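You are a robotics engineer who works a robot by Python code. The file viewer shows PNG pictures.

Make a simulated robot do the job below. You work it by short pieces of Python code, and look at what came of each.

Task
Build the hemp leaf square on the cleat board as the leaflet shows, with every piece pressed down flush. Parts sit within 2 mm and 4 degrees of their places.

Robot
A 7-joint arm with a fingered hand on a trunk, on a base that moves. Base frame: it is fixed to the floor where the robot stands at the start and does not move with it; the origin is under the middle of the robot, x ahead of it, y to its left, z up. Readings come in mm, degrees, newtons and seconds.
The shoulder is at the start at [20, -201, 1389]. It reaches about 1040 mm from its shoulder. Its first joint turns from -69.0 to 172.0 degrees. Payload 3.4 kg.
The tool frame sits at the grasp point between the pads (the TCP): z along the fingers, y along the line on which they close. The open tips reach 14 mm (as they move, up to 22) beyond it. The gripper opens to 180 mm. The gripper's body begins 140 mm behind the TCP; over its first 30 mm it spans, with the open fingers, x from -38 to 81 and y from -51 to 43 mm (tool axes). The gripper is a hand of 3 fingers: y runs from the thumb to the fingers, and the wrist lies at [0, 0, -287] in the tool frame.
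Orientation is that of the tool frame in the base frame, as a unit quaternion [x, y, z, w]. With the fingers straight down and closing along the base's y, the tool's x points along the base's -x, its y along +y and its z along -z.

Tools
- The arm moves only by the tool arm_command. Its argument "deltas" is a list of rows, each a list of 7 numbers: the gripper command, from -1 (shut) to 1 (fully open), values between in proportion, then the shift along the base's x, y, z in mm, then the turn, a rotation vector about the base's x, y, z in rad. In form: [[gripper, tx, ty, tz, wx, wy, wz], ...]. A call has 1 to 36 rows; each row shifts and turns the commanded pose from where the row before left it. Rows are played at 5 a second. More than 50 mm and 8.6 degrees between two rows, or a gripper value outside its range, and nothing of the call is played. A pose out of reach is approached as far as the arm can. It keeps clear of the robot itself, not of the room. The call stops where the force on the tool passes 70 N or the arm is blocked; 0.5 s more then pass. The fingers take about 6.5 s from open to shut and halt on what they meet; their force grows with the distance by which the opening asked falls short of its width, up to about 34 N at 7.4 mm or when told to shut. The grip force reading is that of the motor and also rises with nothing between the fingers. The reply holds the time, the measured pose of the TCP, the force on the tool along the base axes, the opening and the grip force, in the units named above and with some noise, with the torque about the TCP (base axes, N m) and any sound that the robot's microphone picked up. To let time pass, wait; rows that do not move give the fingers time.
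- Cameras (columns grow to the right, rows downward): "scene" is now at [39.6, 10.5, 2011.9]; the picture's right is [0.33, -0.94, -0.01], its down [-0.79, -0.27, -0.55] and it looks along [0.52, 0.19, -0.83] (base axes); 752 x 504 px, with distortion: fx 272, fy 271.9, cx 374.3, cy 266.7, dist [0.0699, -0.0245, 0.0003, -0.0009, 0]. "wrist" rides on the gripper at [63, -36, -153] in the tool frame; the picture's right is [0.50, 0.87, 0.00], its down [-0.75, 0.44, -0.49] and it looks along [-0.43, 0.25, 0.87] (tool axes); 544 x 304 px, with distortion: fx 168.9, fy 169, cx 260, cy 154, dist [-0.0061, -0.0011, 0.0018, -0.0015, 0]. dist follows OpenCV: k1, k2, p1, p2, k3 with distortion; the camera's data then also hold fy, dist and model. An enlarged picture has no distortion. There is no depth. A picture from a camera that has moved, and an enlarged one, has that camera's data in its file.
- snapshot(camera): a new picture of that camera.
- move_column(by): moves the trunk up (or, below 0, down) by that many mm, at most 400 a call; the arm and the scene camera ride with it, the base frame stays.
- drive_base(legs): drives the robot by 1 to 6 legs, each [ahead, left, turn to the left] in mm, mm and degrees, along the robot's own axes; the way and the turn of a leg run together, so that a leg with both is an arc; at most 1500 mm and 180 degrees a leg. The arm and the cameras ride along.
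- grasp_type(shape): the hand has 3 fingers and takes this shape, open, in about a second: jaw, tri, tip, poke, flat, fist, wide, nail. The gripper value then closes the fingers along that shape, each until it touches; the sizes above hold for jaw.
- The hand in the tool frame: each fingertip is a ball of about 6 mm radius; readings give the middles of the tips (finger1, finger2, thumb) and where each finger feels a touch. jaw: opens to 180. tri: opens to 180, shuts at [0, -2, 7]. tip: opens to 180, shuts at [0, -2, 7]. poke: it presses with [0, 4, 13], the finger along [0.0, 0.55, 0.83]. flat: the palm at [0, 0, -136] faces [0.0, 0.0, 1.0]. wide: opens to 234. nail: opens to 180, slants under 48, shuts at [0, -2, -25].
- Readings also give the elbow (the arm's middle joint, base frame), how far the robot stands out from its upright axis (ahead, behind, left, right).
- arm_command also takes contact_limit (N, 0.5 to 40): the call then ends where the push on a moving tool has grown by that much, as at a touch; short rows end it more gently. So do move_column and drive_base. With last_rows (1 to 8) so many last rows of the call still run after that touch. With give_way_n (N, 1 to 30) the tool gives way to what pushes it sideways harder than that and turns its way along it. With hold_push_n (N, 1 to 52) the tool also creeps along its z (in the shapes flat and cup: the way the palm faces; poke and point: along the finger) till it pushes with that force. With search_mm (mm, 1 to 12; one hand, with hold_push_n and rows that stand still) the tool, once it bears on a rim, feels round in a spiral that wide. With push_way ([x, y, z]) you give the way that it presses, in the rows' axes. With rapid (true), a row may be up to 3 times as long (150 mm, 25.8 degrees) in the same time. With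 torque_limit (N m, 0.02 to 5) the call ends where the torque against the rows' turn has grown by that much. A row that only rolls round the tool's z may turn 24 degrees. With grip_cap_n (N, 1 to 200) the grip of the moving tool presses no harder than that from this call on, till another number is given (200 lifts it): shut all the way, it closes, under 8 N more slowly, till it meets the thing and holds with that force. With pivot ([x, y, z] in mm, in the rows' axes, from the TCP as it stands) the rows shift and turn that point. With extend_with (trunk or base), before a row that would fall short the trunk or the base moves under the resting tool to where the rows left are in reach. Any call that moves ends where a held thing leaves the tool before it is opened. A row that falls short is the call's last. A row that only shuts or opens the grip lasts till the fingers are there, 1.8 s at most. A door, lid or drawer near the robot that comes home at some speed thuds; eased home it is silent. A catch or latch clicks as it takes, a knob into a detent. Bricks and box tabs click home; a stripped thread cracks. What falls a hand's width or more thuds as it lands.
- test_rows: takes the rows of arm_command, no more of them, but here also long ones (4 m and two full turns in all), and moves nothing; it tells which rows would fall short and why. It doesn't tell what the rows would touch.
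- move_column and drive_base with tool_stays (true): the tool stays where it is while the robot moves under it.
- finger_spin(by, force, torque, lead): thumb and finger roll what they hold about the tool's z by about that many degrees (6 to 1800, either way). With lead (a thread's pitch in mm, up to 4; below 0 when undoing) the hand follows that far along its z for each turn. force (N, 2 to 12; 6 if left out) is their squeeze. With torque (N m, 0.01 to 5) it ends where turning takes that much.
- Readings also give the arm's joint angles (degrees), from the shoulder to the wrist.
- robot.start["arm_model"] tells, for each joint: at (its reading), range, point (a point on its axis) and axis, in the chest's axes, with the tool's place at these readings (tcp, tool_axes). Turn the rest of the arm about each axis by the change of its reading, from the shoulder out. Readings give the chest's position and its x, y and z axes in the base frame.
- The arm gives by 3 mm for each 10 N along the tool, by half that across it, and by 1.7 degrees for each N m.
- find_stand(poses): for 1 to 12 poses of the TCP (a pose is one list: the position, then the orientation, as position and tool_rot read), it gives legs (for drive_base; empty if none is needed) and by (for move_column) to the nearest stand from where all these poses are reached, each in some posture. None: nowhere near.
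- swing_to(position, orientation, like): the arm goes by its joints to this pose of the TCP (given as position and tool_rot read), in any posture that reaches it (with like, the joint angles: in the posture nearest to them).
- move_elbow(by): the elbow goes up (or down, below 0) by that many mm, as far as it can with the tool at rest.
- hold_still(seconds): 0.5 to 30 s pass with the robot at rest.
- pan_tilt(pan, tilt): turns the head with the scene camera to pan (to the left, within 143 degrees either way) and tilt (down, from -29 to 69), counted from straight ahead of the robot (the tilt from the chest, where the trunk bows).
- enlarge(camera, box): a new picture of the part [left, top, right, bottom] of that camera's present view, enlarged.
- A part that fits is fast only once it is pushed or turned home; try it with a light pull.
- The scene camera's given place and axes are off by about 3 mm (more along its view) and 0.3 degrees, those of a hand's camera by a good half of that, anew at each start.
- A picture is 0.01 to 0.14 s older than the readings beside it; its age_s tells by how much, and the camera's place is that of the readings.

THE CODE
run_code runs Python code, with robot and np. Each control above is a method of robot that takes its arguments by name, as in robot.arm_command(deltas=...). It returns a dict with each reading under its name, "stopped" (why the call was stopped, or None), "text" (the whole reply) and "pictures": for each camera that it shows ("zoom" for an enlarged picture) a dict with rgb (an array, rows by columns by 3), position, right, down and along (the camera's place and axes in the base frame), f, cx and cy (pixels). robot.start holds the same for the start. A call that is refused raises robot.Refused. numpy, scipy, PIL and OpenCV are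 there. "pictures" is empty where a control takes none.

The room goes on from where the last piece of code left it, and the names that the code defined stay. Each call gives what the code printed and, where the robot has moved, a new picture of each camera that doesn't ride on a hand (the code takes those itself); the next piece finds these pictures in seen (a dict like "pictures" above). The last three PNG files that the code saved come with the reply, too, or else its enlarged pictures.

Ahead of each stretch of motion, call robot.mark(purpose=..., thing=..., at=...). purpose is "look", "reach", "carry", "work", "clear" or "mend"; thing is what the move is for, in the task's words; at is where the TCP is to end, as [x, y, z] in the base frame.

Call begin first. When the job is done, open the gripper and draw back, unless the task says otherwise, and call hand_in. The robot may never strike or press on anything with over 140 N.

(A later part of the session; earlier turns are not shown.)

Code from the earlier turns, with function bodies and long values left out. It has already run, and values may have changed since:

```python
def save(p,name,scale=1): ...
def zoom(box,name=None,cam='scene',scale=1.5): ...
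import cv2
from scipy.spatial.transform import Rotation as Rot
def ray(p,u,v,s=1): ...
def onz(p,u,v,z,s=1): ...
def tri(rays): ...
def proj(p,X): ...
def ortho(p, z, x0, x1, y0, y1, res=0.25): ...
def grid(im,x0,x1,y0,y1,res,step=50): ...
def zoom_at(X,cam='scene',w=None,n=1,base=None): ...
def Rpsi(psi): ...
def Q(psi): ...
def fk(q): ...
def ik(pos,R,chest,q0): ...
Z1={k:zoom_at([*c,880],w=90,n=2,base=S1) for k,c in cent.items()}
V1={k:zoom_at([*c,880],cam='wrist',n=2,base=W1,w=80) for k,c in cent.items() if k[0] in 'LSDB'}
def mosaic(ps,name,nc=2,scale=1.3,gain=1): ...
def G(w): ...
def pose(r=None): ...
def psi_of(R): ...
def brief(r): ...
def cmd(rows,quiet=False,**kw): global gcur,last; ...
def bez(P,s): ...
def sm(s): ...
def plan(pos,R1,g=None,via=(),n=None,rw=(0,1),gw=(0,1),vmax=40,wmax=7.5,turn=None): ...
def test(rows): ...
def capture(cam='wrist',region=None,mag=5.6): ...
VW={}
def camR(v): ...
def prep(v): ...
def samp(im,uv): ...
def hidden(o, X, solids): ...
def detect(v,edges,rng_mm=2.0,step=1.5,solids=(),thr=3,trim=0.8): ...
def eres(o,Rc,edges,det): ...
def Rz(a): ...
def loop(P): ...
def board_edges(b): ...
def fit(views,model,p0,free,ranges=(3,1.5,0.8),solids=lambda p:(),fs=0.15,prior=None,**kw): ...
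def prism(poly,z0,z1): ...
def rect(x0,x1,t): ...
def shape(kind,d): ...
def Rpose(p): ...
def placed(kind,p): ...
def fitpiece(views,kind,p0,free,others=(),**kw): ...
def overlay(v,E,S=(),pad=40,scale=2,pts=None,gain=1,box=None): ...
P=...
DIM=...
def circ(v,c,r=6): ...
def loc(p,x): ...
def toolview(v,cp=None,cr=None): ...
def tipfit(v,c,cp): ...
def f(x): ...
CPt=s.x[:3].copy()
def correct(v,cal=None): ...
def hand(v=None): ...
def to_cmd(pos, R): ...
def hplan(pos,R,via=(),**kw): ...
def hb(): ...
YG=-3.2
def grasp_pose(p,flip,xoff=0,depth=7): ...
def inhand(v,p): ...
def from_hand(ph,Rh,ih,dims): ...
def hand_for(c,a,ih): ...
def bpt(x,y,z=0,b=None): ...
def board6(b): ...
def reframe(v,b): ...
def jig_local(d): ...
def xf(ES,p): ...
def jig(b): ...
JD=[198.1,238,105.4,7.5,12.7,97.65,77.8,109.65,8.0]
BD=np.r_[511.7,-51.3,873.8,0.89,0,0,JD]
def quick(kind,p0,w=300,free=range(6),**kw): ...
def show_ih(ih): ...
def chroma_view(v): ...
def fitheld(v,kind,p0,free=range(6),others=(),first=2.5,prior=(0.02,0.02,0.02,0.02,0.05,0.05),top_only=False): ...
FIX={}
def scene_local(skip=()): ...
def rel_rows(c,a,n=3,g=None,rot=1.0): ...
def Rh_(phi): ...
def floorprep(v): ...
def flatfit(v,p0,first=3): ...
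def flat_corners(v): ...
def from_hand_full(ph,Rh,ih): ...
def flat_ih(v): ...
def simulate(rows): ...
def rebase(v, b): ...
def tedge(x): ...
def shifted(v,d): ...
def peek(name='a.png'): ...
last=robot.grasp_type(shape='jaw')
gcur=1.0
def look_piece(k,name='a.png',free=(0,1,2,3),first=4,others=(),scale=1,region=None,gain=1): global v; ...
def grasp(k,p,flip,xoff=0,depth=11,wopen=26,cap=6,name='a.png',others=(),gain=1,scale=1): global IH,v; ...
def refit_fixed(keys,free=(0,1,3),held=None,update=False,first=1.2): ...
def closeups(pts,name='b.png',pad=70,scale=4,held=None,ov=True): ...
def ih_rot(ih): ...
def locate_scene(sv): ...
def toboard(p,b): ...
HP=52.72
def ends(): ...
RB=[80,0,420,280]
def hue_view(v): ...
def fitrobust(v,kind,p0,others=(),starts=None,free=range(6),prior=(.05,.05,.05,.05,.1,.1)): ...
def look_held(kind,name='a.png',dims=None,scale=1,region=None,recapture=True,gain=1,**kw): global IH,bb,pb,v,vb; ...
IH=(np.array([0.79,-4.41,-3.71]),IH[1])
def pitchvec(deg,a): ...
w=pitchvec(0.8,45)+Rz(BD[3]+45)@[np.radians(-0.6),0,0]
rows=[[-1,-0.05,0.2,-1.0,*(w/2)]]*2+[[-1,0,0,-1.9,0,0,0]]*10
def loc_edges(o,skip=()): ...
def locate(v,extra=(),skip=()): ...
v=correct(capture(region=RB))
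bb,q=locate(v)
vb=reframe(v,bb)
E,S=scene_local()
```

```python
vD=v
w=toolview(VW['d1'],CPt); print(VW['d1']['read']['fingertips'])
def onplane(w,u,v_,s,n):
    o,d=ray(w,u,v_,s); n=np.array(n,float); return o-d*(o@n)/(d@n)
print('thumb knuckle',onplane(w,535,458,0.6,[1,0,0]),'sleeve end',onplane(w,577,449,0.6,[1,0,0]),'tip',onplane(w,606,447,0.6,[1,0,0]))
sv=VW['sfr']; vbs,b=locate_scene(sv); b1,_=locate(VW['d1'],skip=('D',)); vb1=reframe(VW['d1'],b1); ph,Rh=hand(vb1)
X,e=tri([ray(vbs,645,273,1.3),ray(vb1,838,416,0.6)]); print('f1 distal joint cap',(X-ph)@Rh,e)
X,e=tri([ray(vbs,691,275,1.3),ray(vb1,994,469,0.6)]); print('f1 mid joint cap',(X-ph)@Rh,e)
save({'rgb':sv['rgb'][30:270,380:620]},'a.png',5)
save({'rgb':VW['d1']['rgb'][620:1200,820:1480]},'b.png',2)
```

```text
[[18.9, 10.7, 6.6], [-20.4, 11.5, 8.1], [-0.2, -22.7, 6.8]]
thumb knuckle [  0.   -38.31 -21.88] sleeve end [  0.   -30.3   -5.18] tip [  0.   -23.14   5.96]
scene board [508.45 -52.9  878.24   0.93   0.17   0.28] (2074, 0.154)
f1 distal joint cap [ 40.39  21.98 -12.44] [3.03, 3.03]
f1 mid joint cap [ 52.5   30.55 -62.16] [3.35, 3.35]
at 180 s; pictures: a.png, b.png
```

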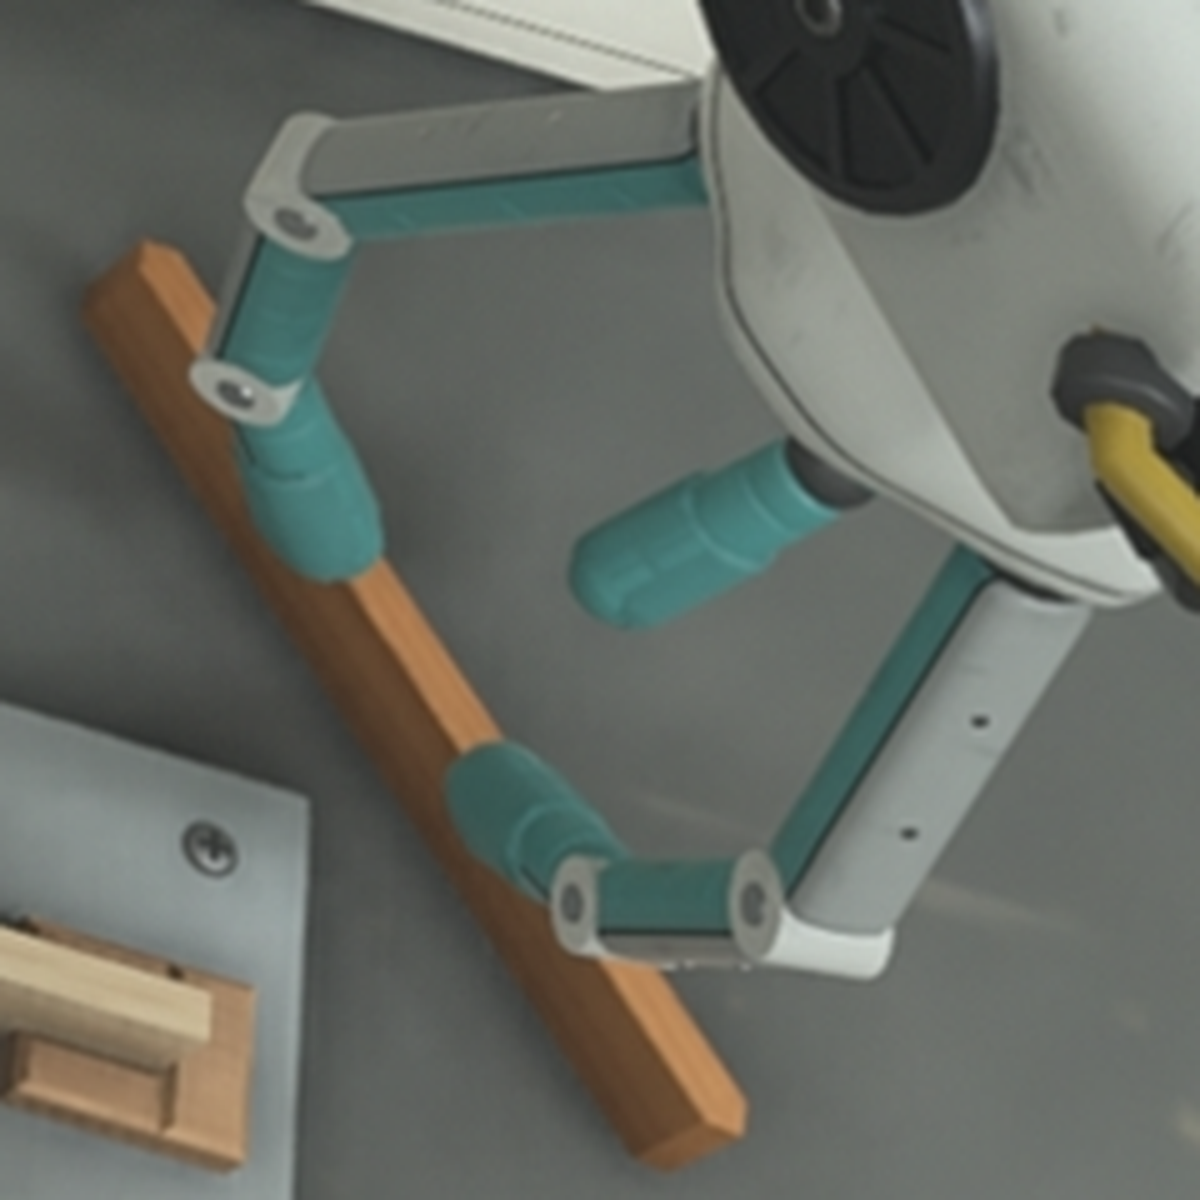

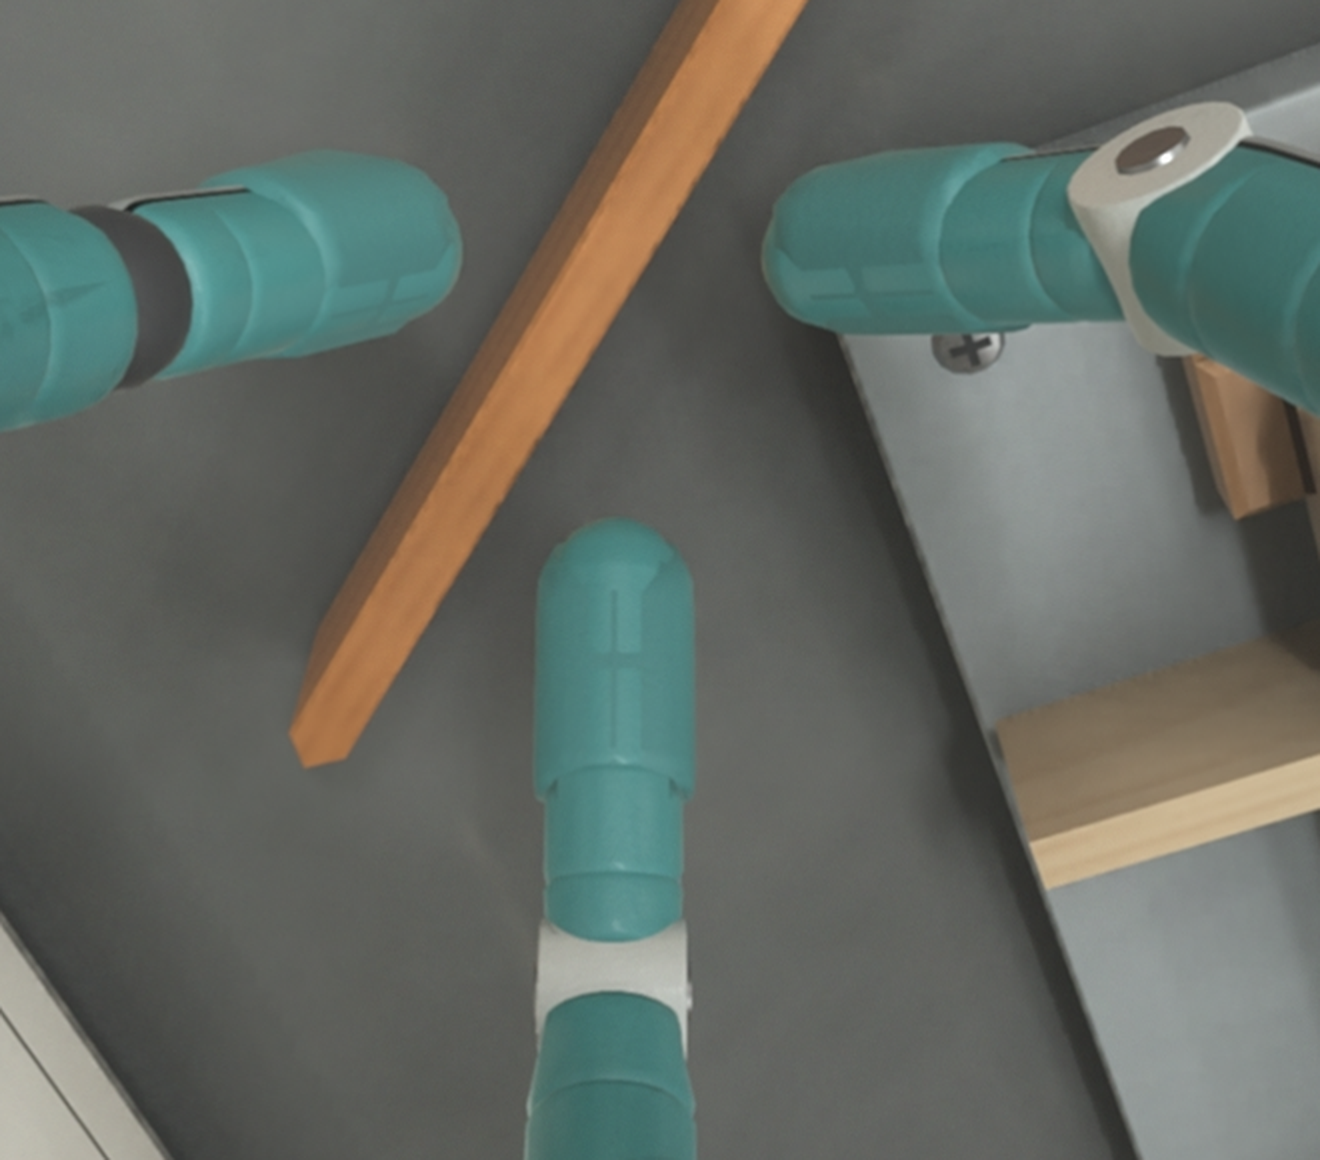

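```python
def local_ortho(v,p,x0,x1,hw=7,res=0.05,gain=1.5):
    xs=np.arange(x1,x0,-res); ys=np.arange(hw,-hw,-res); X,Y=np.meshgrid(xs,ys,indexing='ij')
    uv=proj(v,loc(p,np.stack([X.ravel(),Y.ravel(),np.zeros(X.size)],1))).reshape(X.shape+(2,)).astype(np.float32)
    im=np.clip(cv2.remap(v['rgb'],uv[...,0],uv[...,1],cv2.INTER_CUBIC)*gain,0,255).astype(np.uint8)
    for x in np.arange(np.ceil(x0),x1,1): cv2.line(im,(0,int((x1-x)/res)),(10,int((x1-x)/res)),(255,255,0)); cv2.line(im,(im.shape[1]-10,int((x1-x)/res)),(im.shape[1],int((x1-x)/res)),(255,255,0))
    return im
tiles=[];tiles2=[]
for k in ['L1','L2','L3','L4','S1','S2']:
    for nm,vv in (('V1',V1[k]),('Z1',Z1[k]))+((('v6',VW['v6']),) if k=='L1' else ())+((('v2',VW['v2']),) if k=='S1' else ()):
        p0=P[k].copy()
        if nm=='Z1': p0[:2]+=[-2.5,-2]
        p0,q=fitpiece([vv],k[0],p0,[0,1,3])
        p1,q=fitheld(vv,k[0],p0,free=(0,1,3,6,7,9,10,11),first=1,top_only=True); print(k,nm,p1[[0,1,3,6,7,9,10,11]],q)
        if nm!='Z1':
            L=p1[6]; tiles.append(local_ortho(vv,p1,-L/2-3,-L/2+11))
            if k[0]=='S': tiles2.append(local_ortho(vv,p1,L/2-11,L/2+3)[::-1])
mosaic(tiles+tiles2,'a.png',5,1)
```

```text
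L1 V1 [675.12  13.27  70.71  72.22   6.97   9.57   1.26   3.01] (145, 0.048, 0.99)
L1 Z1 [673.77   9.9   70.64  71.52   7.03   8.88   1.95   2.7 ] (144, 0.026, 0.99)
L1 v6 [675.76  13.46  70.59  70.79   7.14   8.4    1.37   2.48] (72, 0.011, 0.99)
L2 V1 [ 560.4  -354.97  161.27   71.55    6.6     8.36    1.24    2.29] (143, 0.042, 0.94)
L2 Z1 [ 559.03 -357.94  161.01   71.09    6.67    8.02    1.76    2.08] (143, 0.044, 0.99)
L3 V1 [ 429.37 -304.6    -2.95   72.1     6.73   10.64    2.96    1.46] (146, 0.034, 0.96)
L3 Z1 [ 427.59 -307.47   -3.08   70.11    6.6     7.77    2.      1.49] (142, 0.071, 0.91)
L4 V1 [ 404.02 -347.46   21.03   70.05    6.2     7.39    2.13    0.67] (142, 0.046, 0.97)
L4 Z1 [ 402.69 -350.53   20.97   70.97    6.76    7.54    2.45    1.31] (144, 0.049, 0.99)
S1 V1 [ 457.14 -221.28  229.17   38.24    6.41    3.48    2.19    2.24] (78, 0.045, 0.99)
S1 Z1 [ 455.85 -223.91  229.13   37.68    6.62    2.93    2.53    2.47] (80, 0.04, 0.96)
S1 v2 [ 457.59 -221.24  229.02   38.19    6.54    3.4     1.94    2.24] (78, 0.031, 0.96)
S2 V1 [ 395.54 -275.33   -8.71   37.88    6.78    3.18    2.94    2.04] (78, 0.028, 1.0)
S2 Z1 [ 393.89 -278.19   -8.95   37.91    6.5     3.11    2.26    2.17] (78, 0.039, 1.0)
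at 180 s; pictures: a.png
```

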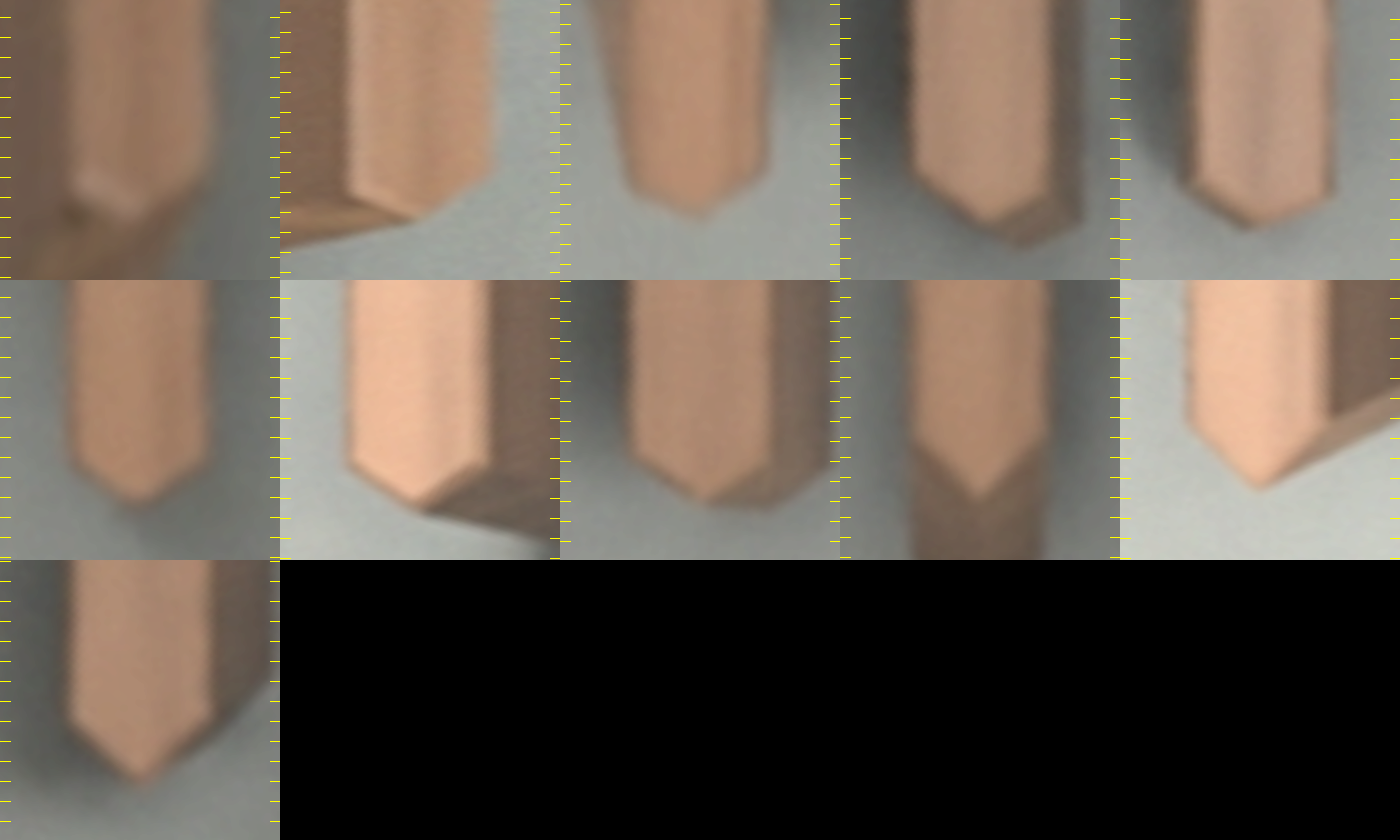

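```python
aI=HP-3.5; off=3.5*np.sqrt(2); rin=(2*aI-off)*(2-np.sqrt(2))/2; ic=aI-rin; LN=rin/np.sin(np.radians(22.5)); KN=rin*np.sqrt(2); print(aI,rin,ic,LN,KN)
HI=22.7
LP=[70.8,7.0,HI,8.45,2.34,1.45]; LM=[70.8,7.0,HI,8.45,1.45,2.34]; DIM['S']=[38.2,7.0,HI,3.5,2.34,2.34]
for k,d in (('L1',LM),('L2',LM),('L3',LP),('L4',LP),('S1',DIM['S']),('S2',DIM['S'])): P[k][6:]=d
SLOT={'L4':((aI-off,aI),22.5),'L2':((-aI,-aI+off),247.5),'L1':((aI,aI-off),67.5),'L3':((-aI+off,-aI),202.5),'S1':((-aI,aI),135),'S2':((aI,-aI),315)}
def slot_pose(k,back=0.5,da=0,z=0):
    c,a=SLOT[k]; a=a+da; u=Rz(a)[:,0]; L=P[k][6]
    return np.r_[np.r_[c,HI+z]-u*(L/2+back),a,0,0,P[k][6:]]
def finger_pts(tips):
    out=[]
    for t,a in zip(tips,(30,150,270)):
        d=np.array([np.cos(np.radians(a))*.55,np.sin(np.radians(a))*.55,-.835])
        out.append([[*(np.array(t)+d*s_),min(7.2,5.7+s_*0.4)] for s_ in np.arange(0,33,1.)])
    return np.array(out)
def tips_r(r): return [[r*np.cos(np.radians(a)),r*np.sin(np.radians(a)),7] for a in (30,150,270)]
TC=[[5.2,5.1,6.5],[-5.2,5.1,6.5],[0,-10.6,7]]
def clear(ph,Rh,tips,obs):
    F=finger_pts(tips); X=F[...,:3]@Rh.T+ph; out=np.full(3,99.)
    for p in obs:
        q=(X-p[:3])@Rpose(p); q[...,2]+=p[8]/2; dd=abs(q)-np.array(p[6:9])/2
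        out=np.minimum(out,(np.linalg.norm(np.maximum(dd,0),axis=2)+np.minimum(dd.max(2),0)-F[...,3]).min(1))
    return out.round(1)
for s_ in (50,54,58):
  for depth in (5,6.5):
    for z in (0,2,4,6,8):
        p=slot_pose('L4',z=z); gp,gR=grasp_pose(p,False,35.4-s_,depth)
        print(s_,depth,z,clear(gp,gR,TC,FIX.values()),clear(gp,gR,tips_r(14.5),FIX.values()))
for flip in (0,1):
    for r_ in (16,19):
        gp,gR=grasp_pose(P['L3'],flip,35.4-57,6); print('L3',flip,r_,clear(gp,gR,tips_r(r_),[P['S2']]))
gp,gR=grasp_pose(P['L4'],0,35.4-57,6); print('L4',clear(gp,gR,tips_r(21),[P['L3']]))
```

```text
49.22 27.382660991690425 21.837339008309574 71.55434146301549 38.72493054831331
50 5 0 [-0.7  6.   0.6] [-5.2  6.8 -2.4]
50 5 2 [0.2 6.2 1.7] [-4.3  7.  -1.4]
50 5 4 [1.1 6.5 2.7] [-3.3  7.2 -0.4]
50 5 6 [2.1 7.  3.7] [-1.9  7.6  0.7]
50 5 8 [3.3 7.8 4.8] [-0.4  8.3  1.8]
50 6.5 0 [-1.4  5.9 -0.2] [-5.8  6.7 -3.2]
50 6.5 2 [-0.5  6.1  0.9] [-4.9  6.8 -2.2]
50 6.5 4 [0.4 6.2 1.9] [-4.   7.  -1.2]
50 6.5 6 [1.4 6.6 3. ] [-3.   7.3 -0.1]
50 6.5 8 [2.4 7.2 4. ] [-1.5  7.8  0.9]
54 5 0 [0.6 7.5 1.9] [-3.8  8.3 -1.1]
54 5 2 [1.6 7.7 3. ] [-2.9  8.5 -0.1]
54 5 4 [2.5 8.  4. ] [-2.   8.7  0.9]
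54 5 6 [3.4 8.5 5. ] [-0.8  9.1  2. ]
54 5 8 [4.5 9.2 6.1] [0.6 9.8 3. ]
54 6.5 0 [-0.1  7.4  1.2] [-4.5  8.2 -1.9]
54 6.5 2 [0.9 7.6 2.2] [-3.6  8.4 -0.9]
54 6.5 4 [1.8 7.8 3.2] [-2.7  8.5  0.1]
54 6.5 6 [2.7 8.1 4.3] [-1.8  8.8  1.2]
54 6.5 8 [3.7 8.6 5.3] [-0.5  9.2  2.2]
58 5 0 [2.  9.1 3.2] [-2.5  9.8  0.2]
58 5 2 [2.9 9.2 4.3] [-1.6 10.   1.2]
58 5 4 [3.9 9.5 5.3] [-0.6 10.2  2.2]
58 5 6 [4.8 9.9 6.4] [ 0.4 10.6  3.3]
58 5 8 [ 5.7 10.6  7.4] [ 1.7 11.2  4.3]
58 6.5 0 [1.3 8.9 2.5] [-3.2  9.7 -0.6]
58 6.5 2 [2.2 9.1 3.5] [-2.3  9.9  0.4]
58 6.5 4 [3.2 9.3 4.5] [-1.3 10.1  1.5]
58 6.5 6 [4.1 9.6 5.6] [-0.4 10.3  2.5]
58 6.5 8 [ 5.  10.1  6.6] [ 0.7 10.7  3.5]
L3 0 16 [28.6 29.2 -2.2]
L3 0 19 [30.8 30.9 -4.7]
L3 1 16 [ 3.6  7.  29.6]
L3 1 19 [ 2.4  8.1 32.6]
L4 [47.5 65.7 23.9]
at 180 s; pictures: none, as the robot has not moved
```

```python
def grasp_pose(p,flip,xoff=0,depth=7,lean=0):
    # lean>0: the hand leans toward the piece's -x end
    R=Rpose(p)@Rot.from_rotvec([0,-np.radians(lean),0]).as_matrix()@Rpsi(180 if flip else 0); c=loc(p,[xoff,0,-depth])[0]
    return c-R@[0,YG,7],R
YG=-3.4
for lean in (0,10,15,20):
  for s_,depth in ((56,7),(57,8)):
    for z in (0,2):
        p=slot_pose('L2',z=z); gp,gR=grasp_pose(p,False,35.4-s_,depth,lean); obs=list(FIX.values())+[slot_pose('L4')]
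        p2=slot_pose('L2',back=4,da=-5,z=z); gp2,gR2=grasp_pose(p2,False,35.4-s_,depth,lean)
        p3=slot_pose('L2',back=4,da=5,z=z); gp3,gR3=grasp_pose(p3,False,35.4-s_,depth,lean)
        print(lean,s_,depth,z,clear(gp,gR,TC,obs),clear(gp,gR,tips_r(14.5),obs),'swung',clear(gp3,gR3,TC,obs))
for lean in (12,15):
    gp,gR=grasp_pose(P['L3'],1,35.4-56,7,lean); print('L3',clear(gp,gR,tips_r(17),[P['S2']]))
```

```text
0 56 7 0 [0.  4.8 1.9] [-4.5  2.8 -1.1] swung [-2.7  3.2  1.6]
0 56 7 2 [0.9 5.1 3. ] [-3.5  2.8 -0.1] swung [-1.8  3.4  1.6]
0 57 8 0 [-0.1  4.   1.8] [-4.6  2.5 -1.3] swung [-2.9  3.3  0.6]
0 57 8 2 [0.8 4.3 2.8] [-3.7  2.5 -0.3] swung [-2.   3.6  0.6]
10 56 7 0 [1.4 3.7 2.5] [-2.7  2.7 -0.6] swung [-1.6  3.4  0.9]
10 56 7 2 [2.1 4.  3.5] [-2.   2.7  0.4] swung [-0.9  3.6  0.9]
10 57 8 0 [1.3 3.2 2.4] [-2.8  2.4 -0.7] swung [-1.7  3.6 -0.1]
10 57 8 2 [2.1 3.3 3.4] [-2.   2.4  0.2] swung [-1.   3.8 -0.1]
15 56 7 0 [2.  3.3 2.8] [-2.   2.7 -0.4] swung [-1.2  3.5  0.4]
15 56 7 2 [2.7 3.5 3.7] [-1.3  2.7  0.5] swung [-0.5  3.7  0.5]
15 57 8 0 [2.  2.9 2.7] [-2.   1.4 -0.5] swung [-1.2  3.7 -0.5]
15 57 8 2 [2.7 2.9 3.6] [-1.3  2.4  0.4] swung [-0.5  3.9 -0.5]
20 56 7 0 [2.5 3.1 3. ] [-1.3 -0.  -0.2] swung [-0.7  3.6 -0.1]
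20 56 7 2 [3.1 3.1 3.9] [-0.7  1.6  0.7] swung [-0.1  3.7 -0. ]
20 57 8 0 [2.5 2.7 2.9] [-1.3 -1.4 -0.3] swung [-0.8  2.6 -1. ]
20 57 8 2 [3.2 2.7 3.8] [-0.6  0.2  0.6] swung [-0.2  4.  -1. ]
L3 [ 1.6  7.1 30.3]
L3 [ 1.3  6.8 30.3]
at 180 s; pictures: none, as the robot has not moved
```

```python
robot.mark(purpose='clear',thing='diagonal',at=[508,-46,925])
r=cmd([[G(18),0,0,0,0,0,0]]); print(r['fingertips'],r.get('touch'))
LEAN=15; XO=35.4-57; DEP=7
gp,gR=grasp_pose(P['L4'],True,XO,DEP,LEAN)
if r.get('touch') is None:
    robot.mark(purpose='reach',thing='first long infill piece',at=[float(x) for x in gp])
    ph,_=hand()
    rows=hplan(gp+[0,0,30],gR,via=[ph+[0,0,50],ph+[0,0,90],gp+[0,0,90]],n=18,rw=(0.2,0.95),g=G(26),gw=(0,0.2)); print(len(rows)); test(rows)
    r=cmd(rows); print(r['joint angles'],r['elbow'])
def look_small(k,name='a.png',others=(),scale=1.3,gain=1.3):
    global v
    v=correct(capture(region=[140,20,380,240]))
    p,q=fitpiece([v],k[0],P[k],[0,1,3],ranges=(4,3,2),others=others)
    p,q=fitrobust(v,k[0],p,free=(0,1,2,3),others=others,starts=[(0,0,0,0),(1.5,0,0,0),(-1.5,0,0,0),(0,1.5,0,0),(0,-1.5,0,0),(0,3,0,0),(0,-3,0,0)],prior=(.05,.05,.3,.05,.1,.1)); print(k,P[k][:4],'->',p[:6],q); hb()
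    print('dims',fitrobust(v,k[0],p,free=(0,1,3,6,7,8,9,10,11),others=others,starts=[(0,0,0,0)])[0][6:])
    save({'rgb':overlay(v,*placed(k[0],p),scale=scale,pad=130,gain=gain)},name); return p
p=look_small('L4')
```

```text
t 181.2 pos [508.2 -46.  890.6] psi 226.60 tilt [ 2.8  -0.42] F [1.0, -0.5, -0.6] T [-0.03, -0.05, -0.01] w 17.2 gf 0.1 stop None
[[15.0, 7.8, 7.5], [-13.9, 8.1, 8.5], [0.3, -15.6, 8.3]] None
22
every row is in reach
fingertips at the last pose, as now bent (base frame): [[369.0, -348.0, 904.0], [394.0, -339.0, 910.0], [390.0, -366.0, 906.0]]
t 186.8 pos [ 381.4 -351.1  913.9] psi 201.29 tilt [14.01  5.41] F [-1.3, 0.1, 0.3] T [0.01, -0.01, -0.04] w 24.1 gf 0.1 stop None
[26.0, 108.3, -75.9, 115.2, 90.1, -24.4, -103.6] [77.2, -315.8, 1476.1]
L4 [ 405.19 -347.55  884.25   21.  ] -> [ 403.74 -348.42  884.38   20.87    0.      0.  ] (357, 0.046, 0.93, 3125)
hand [ 382.63 -352.62  913.9 ] psi 201.21 tilt [13.98  5.32]
dims [71.18  7.09 21.88  9.1   2.53  1.52]
at 187 s; pictures: scene, a.png
```

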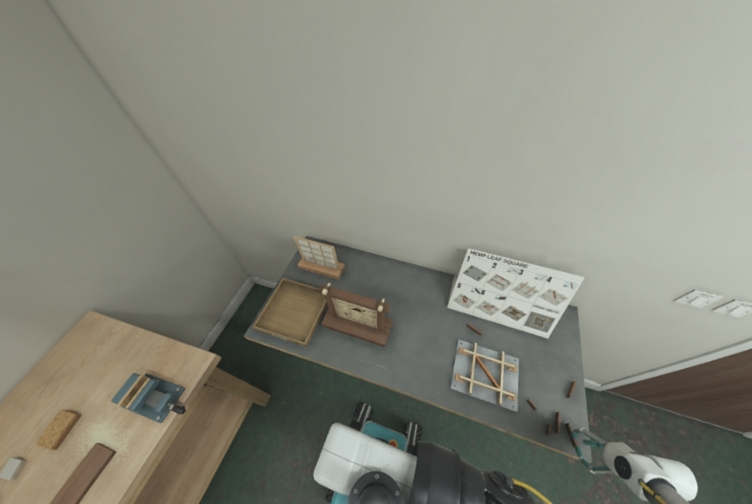

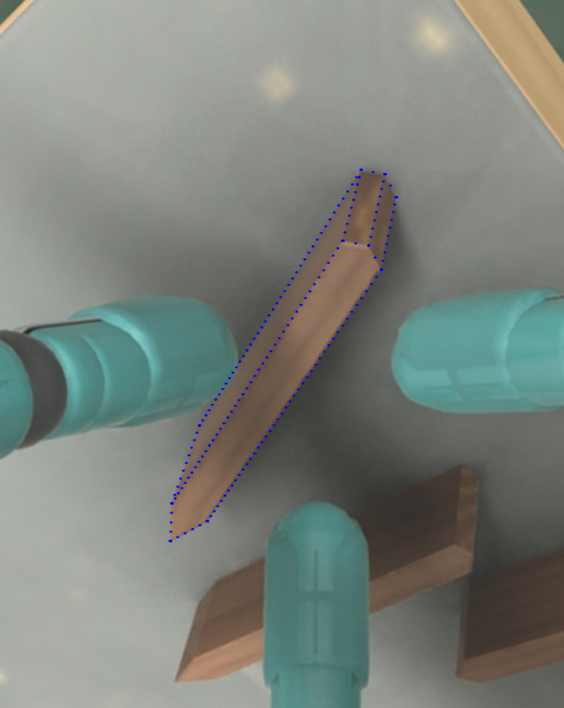

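```python
def scene_check(name='b.png',keys=None,scale=3):
    global vb,svb
    sv=capture('scene',[440,325,530,420]); svb,b=locate_scene(sv)
    im=ortho(svb,23,-62,62,-62,62,0.14); save({'rgb':np.clip(im*1.25,0,255).astype(np.uint8)},name)
    vb=svb; refit_fixed(keys or ['A1','A2','B1','B2'],first=1)
scene_check(keys=['A1','A2','B1','B2','D'])
def rel_ih(ih,ih0): print('in-hand change',ih[0]-ih0[0],'roll,pitch,yaw',np.degrees(Rot.from_matrix(ih0[1].T@ih[1]).as_rotvec()))
def grasp_small(k,p,flip,xoff,depth,lean,wopen=22,cap=5,name='a.png',others=()):
    global IH,IH0,v
    P[k]=p; gp,gR=grasp_pose(p,flip,xoff,depth,lean); IH0=((p[:3]-gp)@gR,gR.T@Rpose(p))
    r=cmd(hplan(gp,gR,g=G(wopen),n=6),contact_limit=3)
    if r['stopped']: return False
    v=correct(capture(region=[190,50,330,210])); p1,q=fitrobust(v,k[0],from_hand(*hand(v),IH0,p[6:])*np.r_[1,1,1,1,0,0,np.ones(6)],free=(0,1,2,3),others=others,starts=[(0,0,0,0),(1.5,0,0,0),(-1.5,0,0,0),(0,1.2,0,0),(0,-1.2,0,0)],prior=(.05,.05,.3,.05,.1,.1))
    g2,_=grasp_pose(p1,flip,xoff,depth,lean); e=g2-hand(v)[0]; el=e@Rpose(p1); print('grip point error (along, across, up)',el,q)
    rows=[[-1,0,0,0,0,0,0]]
    if abs(el[0])>1.2 or abs(el[1])>0.7 or abs(el[2])>1.2: rows=[[gcur,*(e*.85),0,0,0],[gcur,0,0,0,0,0,0]]+rows
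    r=cmd(rows,grip_cap_n=cap); print(r['fingertips'],r.get('touch'))
    v=correct(capture(region=[190,50,330,210]))
    p1,q=fitrobust(v,k[0],from_hand(*hand(v),IH0,p[6:]),others=others); print(p1[:6],q); IH=inhand(v,p1); rel_ih(IH,IH0)
    print('tips in piece',((np.array(r['fingertips'])-IH[0])@IH[1]).round(1).tolist())
    save({'rgb':overlay(v,*placed(k[0],p1),scale=1.3,pad=90,gain=1.3)},name); return True
XO=35.4-56.5
grasp_small('L4',p,True,XO,DEP,LEAN)
```

```text
scene board [507.09 -51.28 882.55   0.97   0.23   0.97] (2068, 0.103)
A1 [-52.75   0.36  23.1   90.     0.     0.  ] (402, 0.052, 0.95)
A2 [52.83  0.25 23.1  90.01  0.    0.  ] (402, 0.061, 0.92)
B1 [  0.19 -52.73  23.1   -0.01   0.     0.  ] (404, 0.028, 0.93)
B2 [ 0.12 52.78 23.1   0.09  0.    0.  ] (404, 0.036, 0.92)
D [-0.01  0.67 22.7  44.98  0.    0.  ] (273, 0.049, 0.93)
t 188.6 pos [ 380.5 -352.1  883.8] psi 200.57 tilt [14.05  5.32] F [0.3, 0.1, -0.2] T [0.0, -0.01, 0.04] w 21.3 gf 0.1 stop None
grip point error (along, across, up) [ 0.18  0.18 -0.59] (366, 0.059, 0.96, 3095)
t 190.2 pos [ 380.4 -352.3  883.6] psi 200.57 tilt [14.05  5.32] F [0.2, -0.3, 0.4] T [0.03, 0.03, 0.04] w 6.5 gf 5.6 stop None
[[3.1, 4.5, 7.3], [-6.0, 5.2, 5.8], [0.7, -9.8, 7.0]] [[0.9, 2.3, 7.1], [-4.0, 2.2, 6.7], [-0.3, -5.7, 7.2]]
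[ 405.72 -347.49  883.28   20.15    1.83    0.63] (280, 0.035, 0.97, 2919)
in-hand change [-1.27  0.18  0.57] roll,pitch,yaw [ 1.68  0.83 -0.48]
tips in piece [[-25.3, 7.3, -8.5], [-17.0, 8.2, -4.6], [-23.0, -7.0, -7.1]]
at 190 s; pictures: scene, b.png, a.png
```

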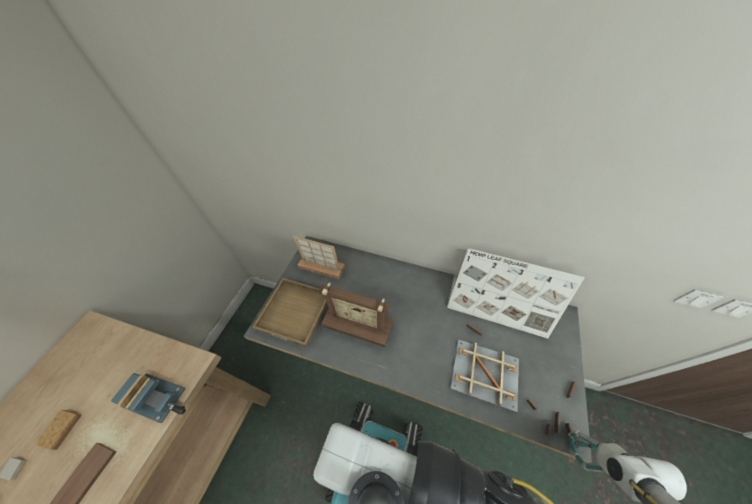

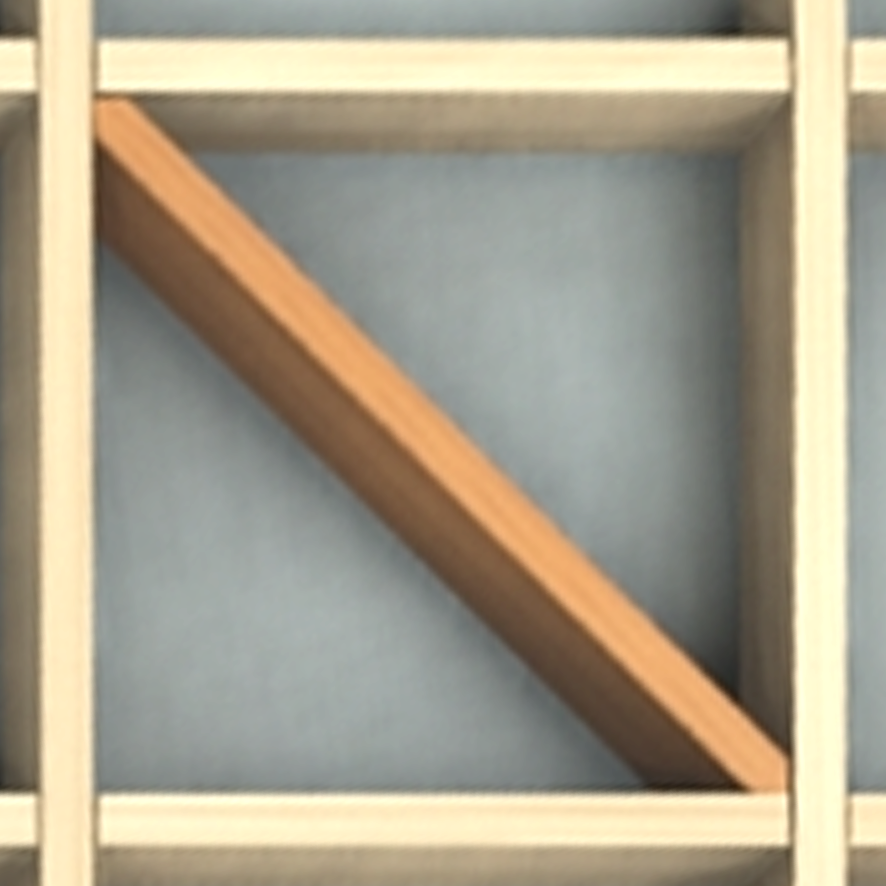

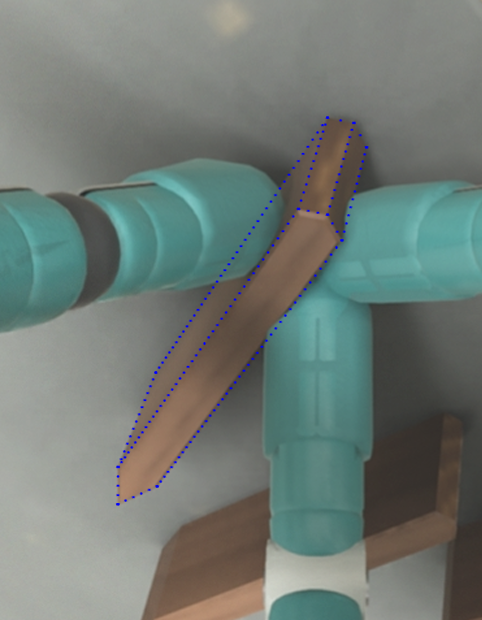

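```python
def carry_small(k,back,da=0,z=27.5,n=20,turn=None,rw=(0.15,0.92),extra=None):
    p=slot_pose(k,back,da,z); tp,tR=hand_for(bpt(*p[:3]),BD[3]+p[3],IH); ph,_=hand()
    robot.mark(purpose='carry',thing=NAME[k],at=[float(x) for x in tp-[0,0,z-1]])
    rows=hplan(tp,tR,via=[ph+[0,0,60],ph+[0,0,100],tp+[0,0,30]],n=n,rw=rw,vmax=30,turn=turn,wmax=8.3)
    t=robot.test_rows(deltas=[[float(x) for x in r] for r in rows])['text']; print(len(rows),t.split('\n')[0])
    if not t.startswith('every'): return False
    r=cmd(rows); print(r['joint angles'],r['fingertips'],r.get('touch'))
    return r['stopped'] is None
NAME={'L4':'first long infill piece','L2':'second long infill piece','L3':'third long infill piece','L1':'fourth long infill piece','S1':'short infill piece','S2':'short infill piece'}
def slot_err(k):
    c,a=SLOT[k]; R=Rz(a); X=loc(pb,[[pb[6]/2,0,0],[pb[6]/2,0,-pb[8]],[-pb[6]/2,0,0],[-pb[6]/2,0,-pb[8]]])
    X=(X-[*c,0])@R; X[2:,0]+=LN if k[0]=='L' else KN
    print('slot frame: point top',X[0],'bottom',X[1],'| blunt top',X[2],'bottom',X[3])
if carry_small('L4',5):
    look_held('L',dims=P['L4'][6:],scale=1.3,gain=1.2); slot_err('L4')
```

```text
30 every row is in reach
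t 196.4 pos [492.7 -23.7 924.6] psi 204.54 tilt [14.84  4.47] F [0.1, -0.3, -0.1] T [0.02, 0.0, -0.01] w 5.5 gf 4.9 stop None
[32.2, 75.7, -69.4, 137.8, 41.5, -66.4, -46.4] [[3.1, 4.5, 7.3], [-6.0, 5.2, 5.8], [0.9, -11.1, 7.8]] [[2.2, 1.3, 6.9], [-3.7, 1.6, 7.4], [-0.1, -6.1, 6.6]]
board [509.87 -51.69 873.59   1.06  -0.19   0.18] (820, 0.143)
piece in board [ 7.31 34.5  51.23 22.9   1.12 -0.18] (281, 0.038, 0.94, 2742)
in hand [-23.71  -3.22   7.45] rot [-2.93 15.5   0.49]
bottom tips [[39.81, 48.71, 28.65], [-25.41, 21.16, 28.43]]
slot frame: point top [-4.39  0.79 51.35] bottom [-4.32  1.23 28.65] | blunt top [-3.63  0.3  51.12] bottom [-3.56  0.75 28.43]
at 196 s; pictures: scene, a.png
```

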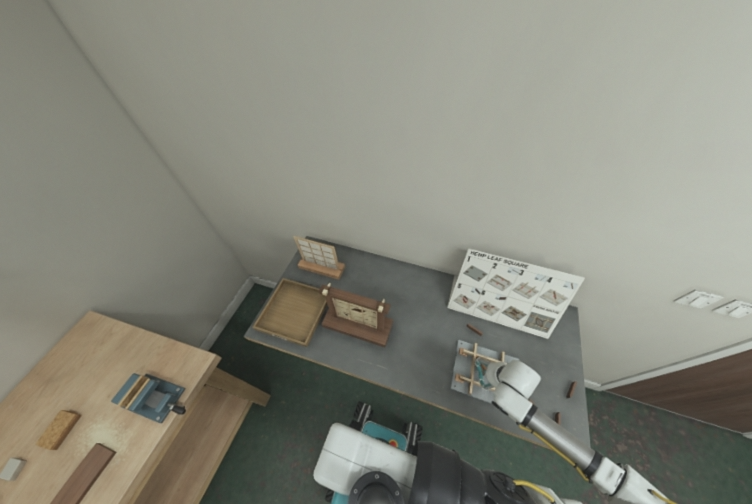

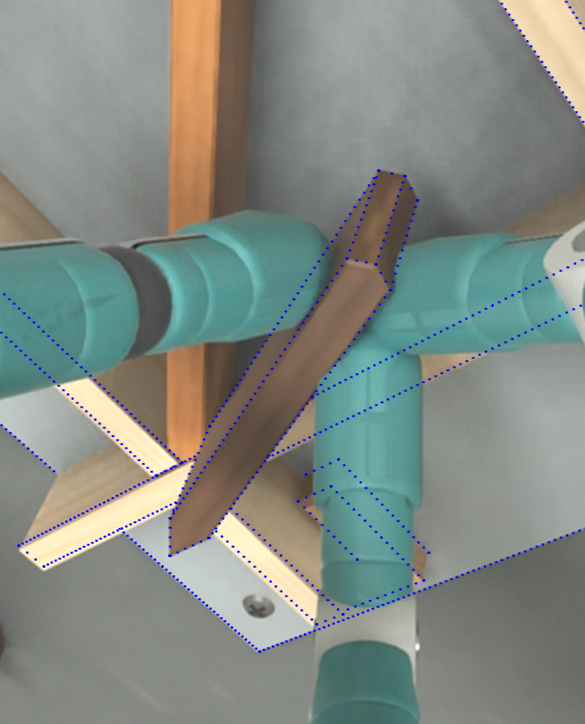

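```python
look_held('L',dims=P['L4'][6:],name=None); slot_err('L4')
refit_fixed(['A1','A2','B1','B2','D'],held='L')
E,S=loc_edges(vb['position']); S=S+placed('L',pb)[1]
d=detect(vb,E,1.0,solids=S); res=eres(vb['position'],camR(vb),E,d)
for i in np.unique(d[:,0]).astype(int):
    m=d[:,0]==i
    if m.sum()>8: print(E[i].round(0).tolist(),m.sum(),'med %.2f sd %.2f'%(np.median(res[m]),res[m].std()))
save({'rgb':overlay(vb,E,S,scale=1)},'a.png',0.8)
```

```text
board [509.87 -51.7  873.59   1.06  -0.19   0.2 ] (822, 0.14)
piece in board [ 7.35 34.56 51.13 22.89  1.08 -0.26] (280, 0.038, 0.95, 2742)
in hand [-23.75  -3.19   7.57] rot [-2.89 15.43  0.49]
bottom tips [[39.9, 48.76, 28.6], [-25.33, 21.22, 28.28]]
slot frame: point top [-4.32  0.82 51.29] bottom [-4.22  1.25 28.6 ] | blunt top [-3.56  0.34 50.97] bottom [-3.46  0.77 28.28]
A1 [-52.7   -0.12  23.1   89.74   0.     0.  ] (252, 0.021, 0.96)
A2 [53.36  0.11 23.1  89.61  0.    0.  ] (297, 0.026, 0.97)
B1 [  0.47 -52.76  23.1    0.18   0.     0.  ] (362, 0.015, 1.0)
B2 [ 0.39 53.19 23.1   0.33  0.    0.  ] (219, 0.021, 0.95)
D [-0.08  0.51 22.7  44.91  0.    0.  ] (217, 0.038, 0.87)
[[99.0, 119.0, 0.0], [-99.0, 119.0, 0.0]] 83 med -0.08 sd 0.04
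[[-99.0, 119.0, 0.0], [-99.0, -119.0, 0.0]] 104 med 0.19 sd 0.18
[[-99.0, -119.0, 0.0], [99.0, -119.0, 0.0]] 63 med -0.17 sd 0.13
[[99.0, -119.0, 0.0], [99.0, 119.0, 0.0]] 106 med -0.28 sd 0.39
[[40.0, -110.0, 0.0], [40.0, -78.0, 0.0]] 21 med -0.41 sd 0.04
[[49.0, -98.0, 23.0], [49.0, -58.0, 23.0]] 26 med 0.05 sd 0.06
[[49.0, -48.0, 23.0], [49.0, 48.0, 23.0]] 40 med 0.40 sd 0.14
[[49.0, 58.0, 23.0], [49.0, 98.0, 23.0]] 17 med 0.80 sd 0.05
[[56.0, -98.0, 23.0], [56.0, -58.0, 23.0]] 26 med 0.04 sd 0.06
[[56.0, -48.0, 23.0], [56.0, 48.0, 23.0]] 38 med 0.41 sd 0.15
[[56.0, 58.0, 23.0], [56.0, 98.0, 23.0]] 21 med 0.86 sd 0.14
[[-56.0, -48.0, 23.0], [-56.0, 48.0, 23.0]] 63 med 0.04 sd 0.12
[[-49.0, -98.0, 23.0], [-49.0, -58.0, 23.0]] 12 med -0.28 sd 0.02
[[-49.0, -48.0, 23.0], [-49.0, 48.0, 23.0]] 63 med -0.01 sd 0.12
[[-98.0, -56.0, 23.0], [-58.0, -56.0, 23.0]] 11 med 0.22 sd 0.02
[[-48.0, -56.0, 23.0], [48.0, -56.0, 23.0]] 63 med 0.02 sd 0.08
[[58.0, -56.0, 23.0], [98.0, -56.0, 23.0]] 26 med -0.21 sd 0.03
[[-98.0, 56.0, 23.0], [-58.0, 56.0, 23.0]] 26 med -0.01 sd 0.04
[[-48.0, 56.0, 23.0], [48.0, 56.0, 23.0]] 9 med -0.56 sd 0.25
[[58.0, 56.0, 23.0], [98.0, 56.0, 23.0]] 26 med -0.81 sd 0.07
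[[-98.0, 49.0, 23.0], [-58.0, 49.0, 23.0]] 26 med -0.03 sd 0.04
[[58.0, 49.0, 23.0], [98.0, 49.0, 23.0]] 26 med -0.79 sd 0.05
at 196 s; pictures: a.png
```

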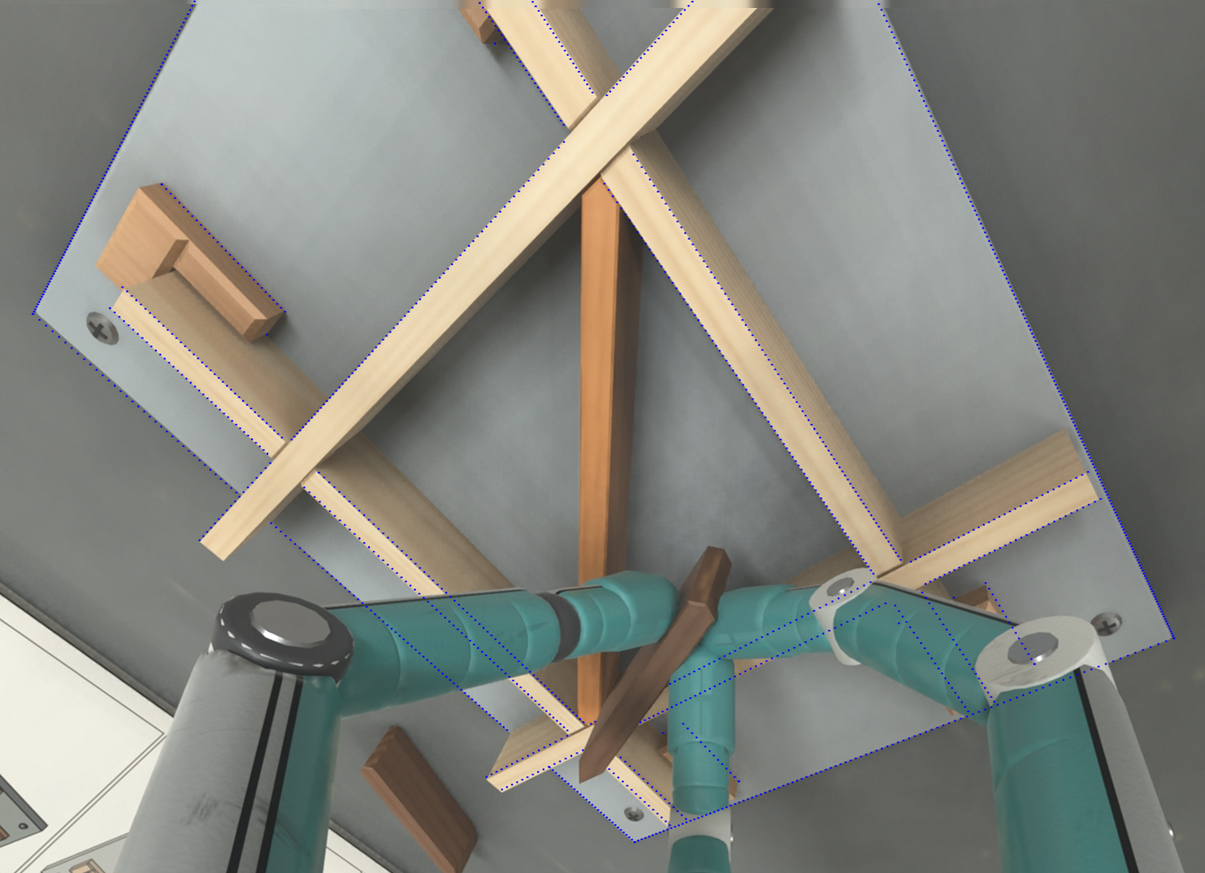

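```python
def locate_board_only(v,b0,extra=()):
    E,S=loc_edges((v['position']-BD[:3])@Rpose(BD)); E=E[E[:,0,2]==0]
    return fit([v],lambda b:xf((E,S),b)[0][:4],b0,range(6),ranges=(1.5,1,.6),solids=lambda b:xf((E,S),b)[1]+list(extra),prior=[.05,.05,.05,1,1,1])
b,q=locate_board_only(v,bb); print(b,q); vb0=vb; vb=reframe(v,b)
refit_fixed(['A1','A2','B1','B2'],free=(2,5),held='L'); vb=vb0
for nm,vv in (('afterD',vD),('beforeD',VW['d1'])):
    b,q=locate(vv); b,q=locate_board_only(vv,b); print(nm,b,q); vb=reframe(vv,b); refit_fixed(['A1','A2','B1','B2'],free=(2,5))
vb=vb0; save({'rgb':overlay(vb,np.zeros((0,2,3)),box=np.array([[60,70,10.]]),pad=120,scale=4)},'a.png')
```

```text
[509.53 -51.61 873.05   0.84  -0.02  -0.14] (363, 0.026)
A1 [-52.72   0.    25.7   90.     0.     0.07] (249, 0.063, 0.94)
A2 [52.72  0.   23.23 90.    0.   -0.96] (178, 0.206, 0.48)
B1 [  0.   -52.72  24.42   0.     0.     3.85] (355, 0.056, 0.98)
B2 [ 0.   52.72 24.26  0.    0.   -0.62] (216, 0.023, 0.93)
afterD [511.78 -53.04 873.95   0.81  -0.08  -0.11] (326, 0.027)
A1 [-52.72   0.    21.86  90.     0.    -0.27] (314, 0.034, 0.93)
A2 [52.72  0.   24.71 90.    0.   -0.01] (346, 0.042, 0.95)
B1 [  0.   -52.72  23.07   0.     0.    -5.7 ] (378, 0.05, 0.75)
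B2 [ 0.   52.72 24.18  0.    0.   -0.54] (305, 0.014, 0.97)
beforeD [512.64 -51.72 874.2    0.92   0.08   0.03] (423, 0.033)
A1 [-52.72   0.    24.05  90.     0.    -0.13] (395, 0.013, 0.93)
A2 [52.72  0.   24.7  90.    0.   -0.61] (180, 0.02, 0.96)
B1 [  0.   -52.72  23.4    0.     0.     0.07] (323, 0.018, 1.0)
B2 [ 0.   52.72 23.46  0.    0.   -0.  ] (257, 0.023, 0.96)
at 196 s; pictures: a.png
```

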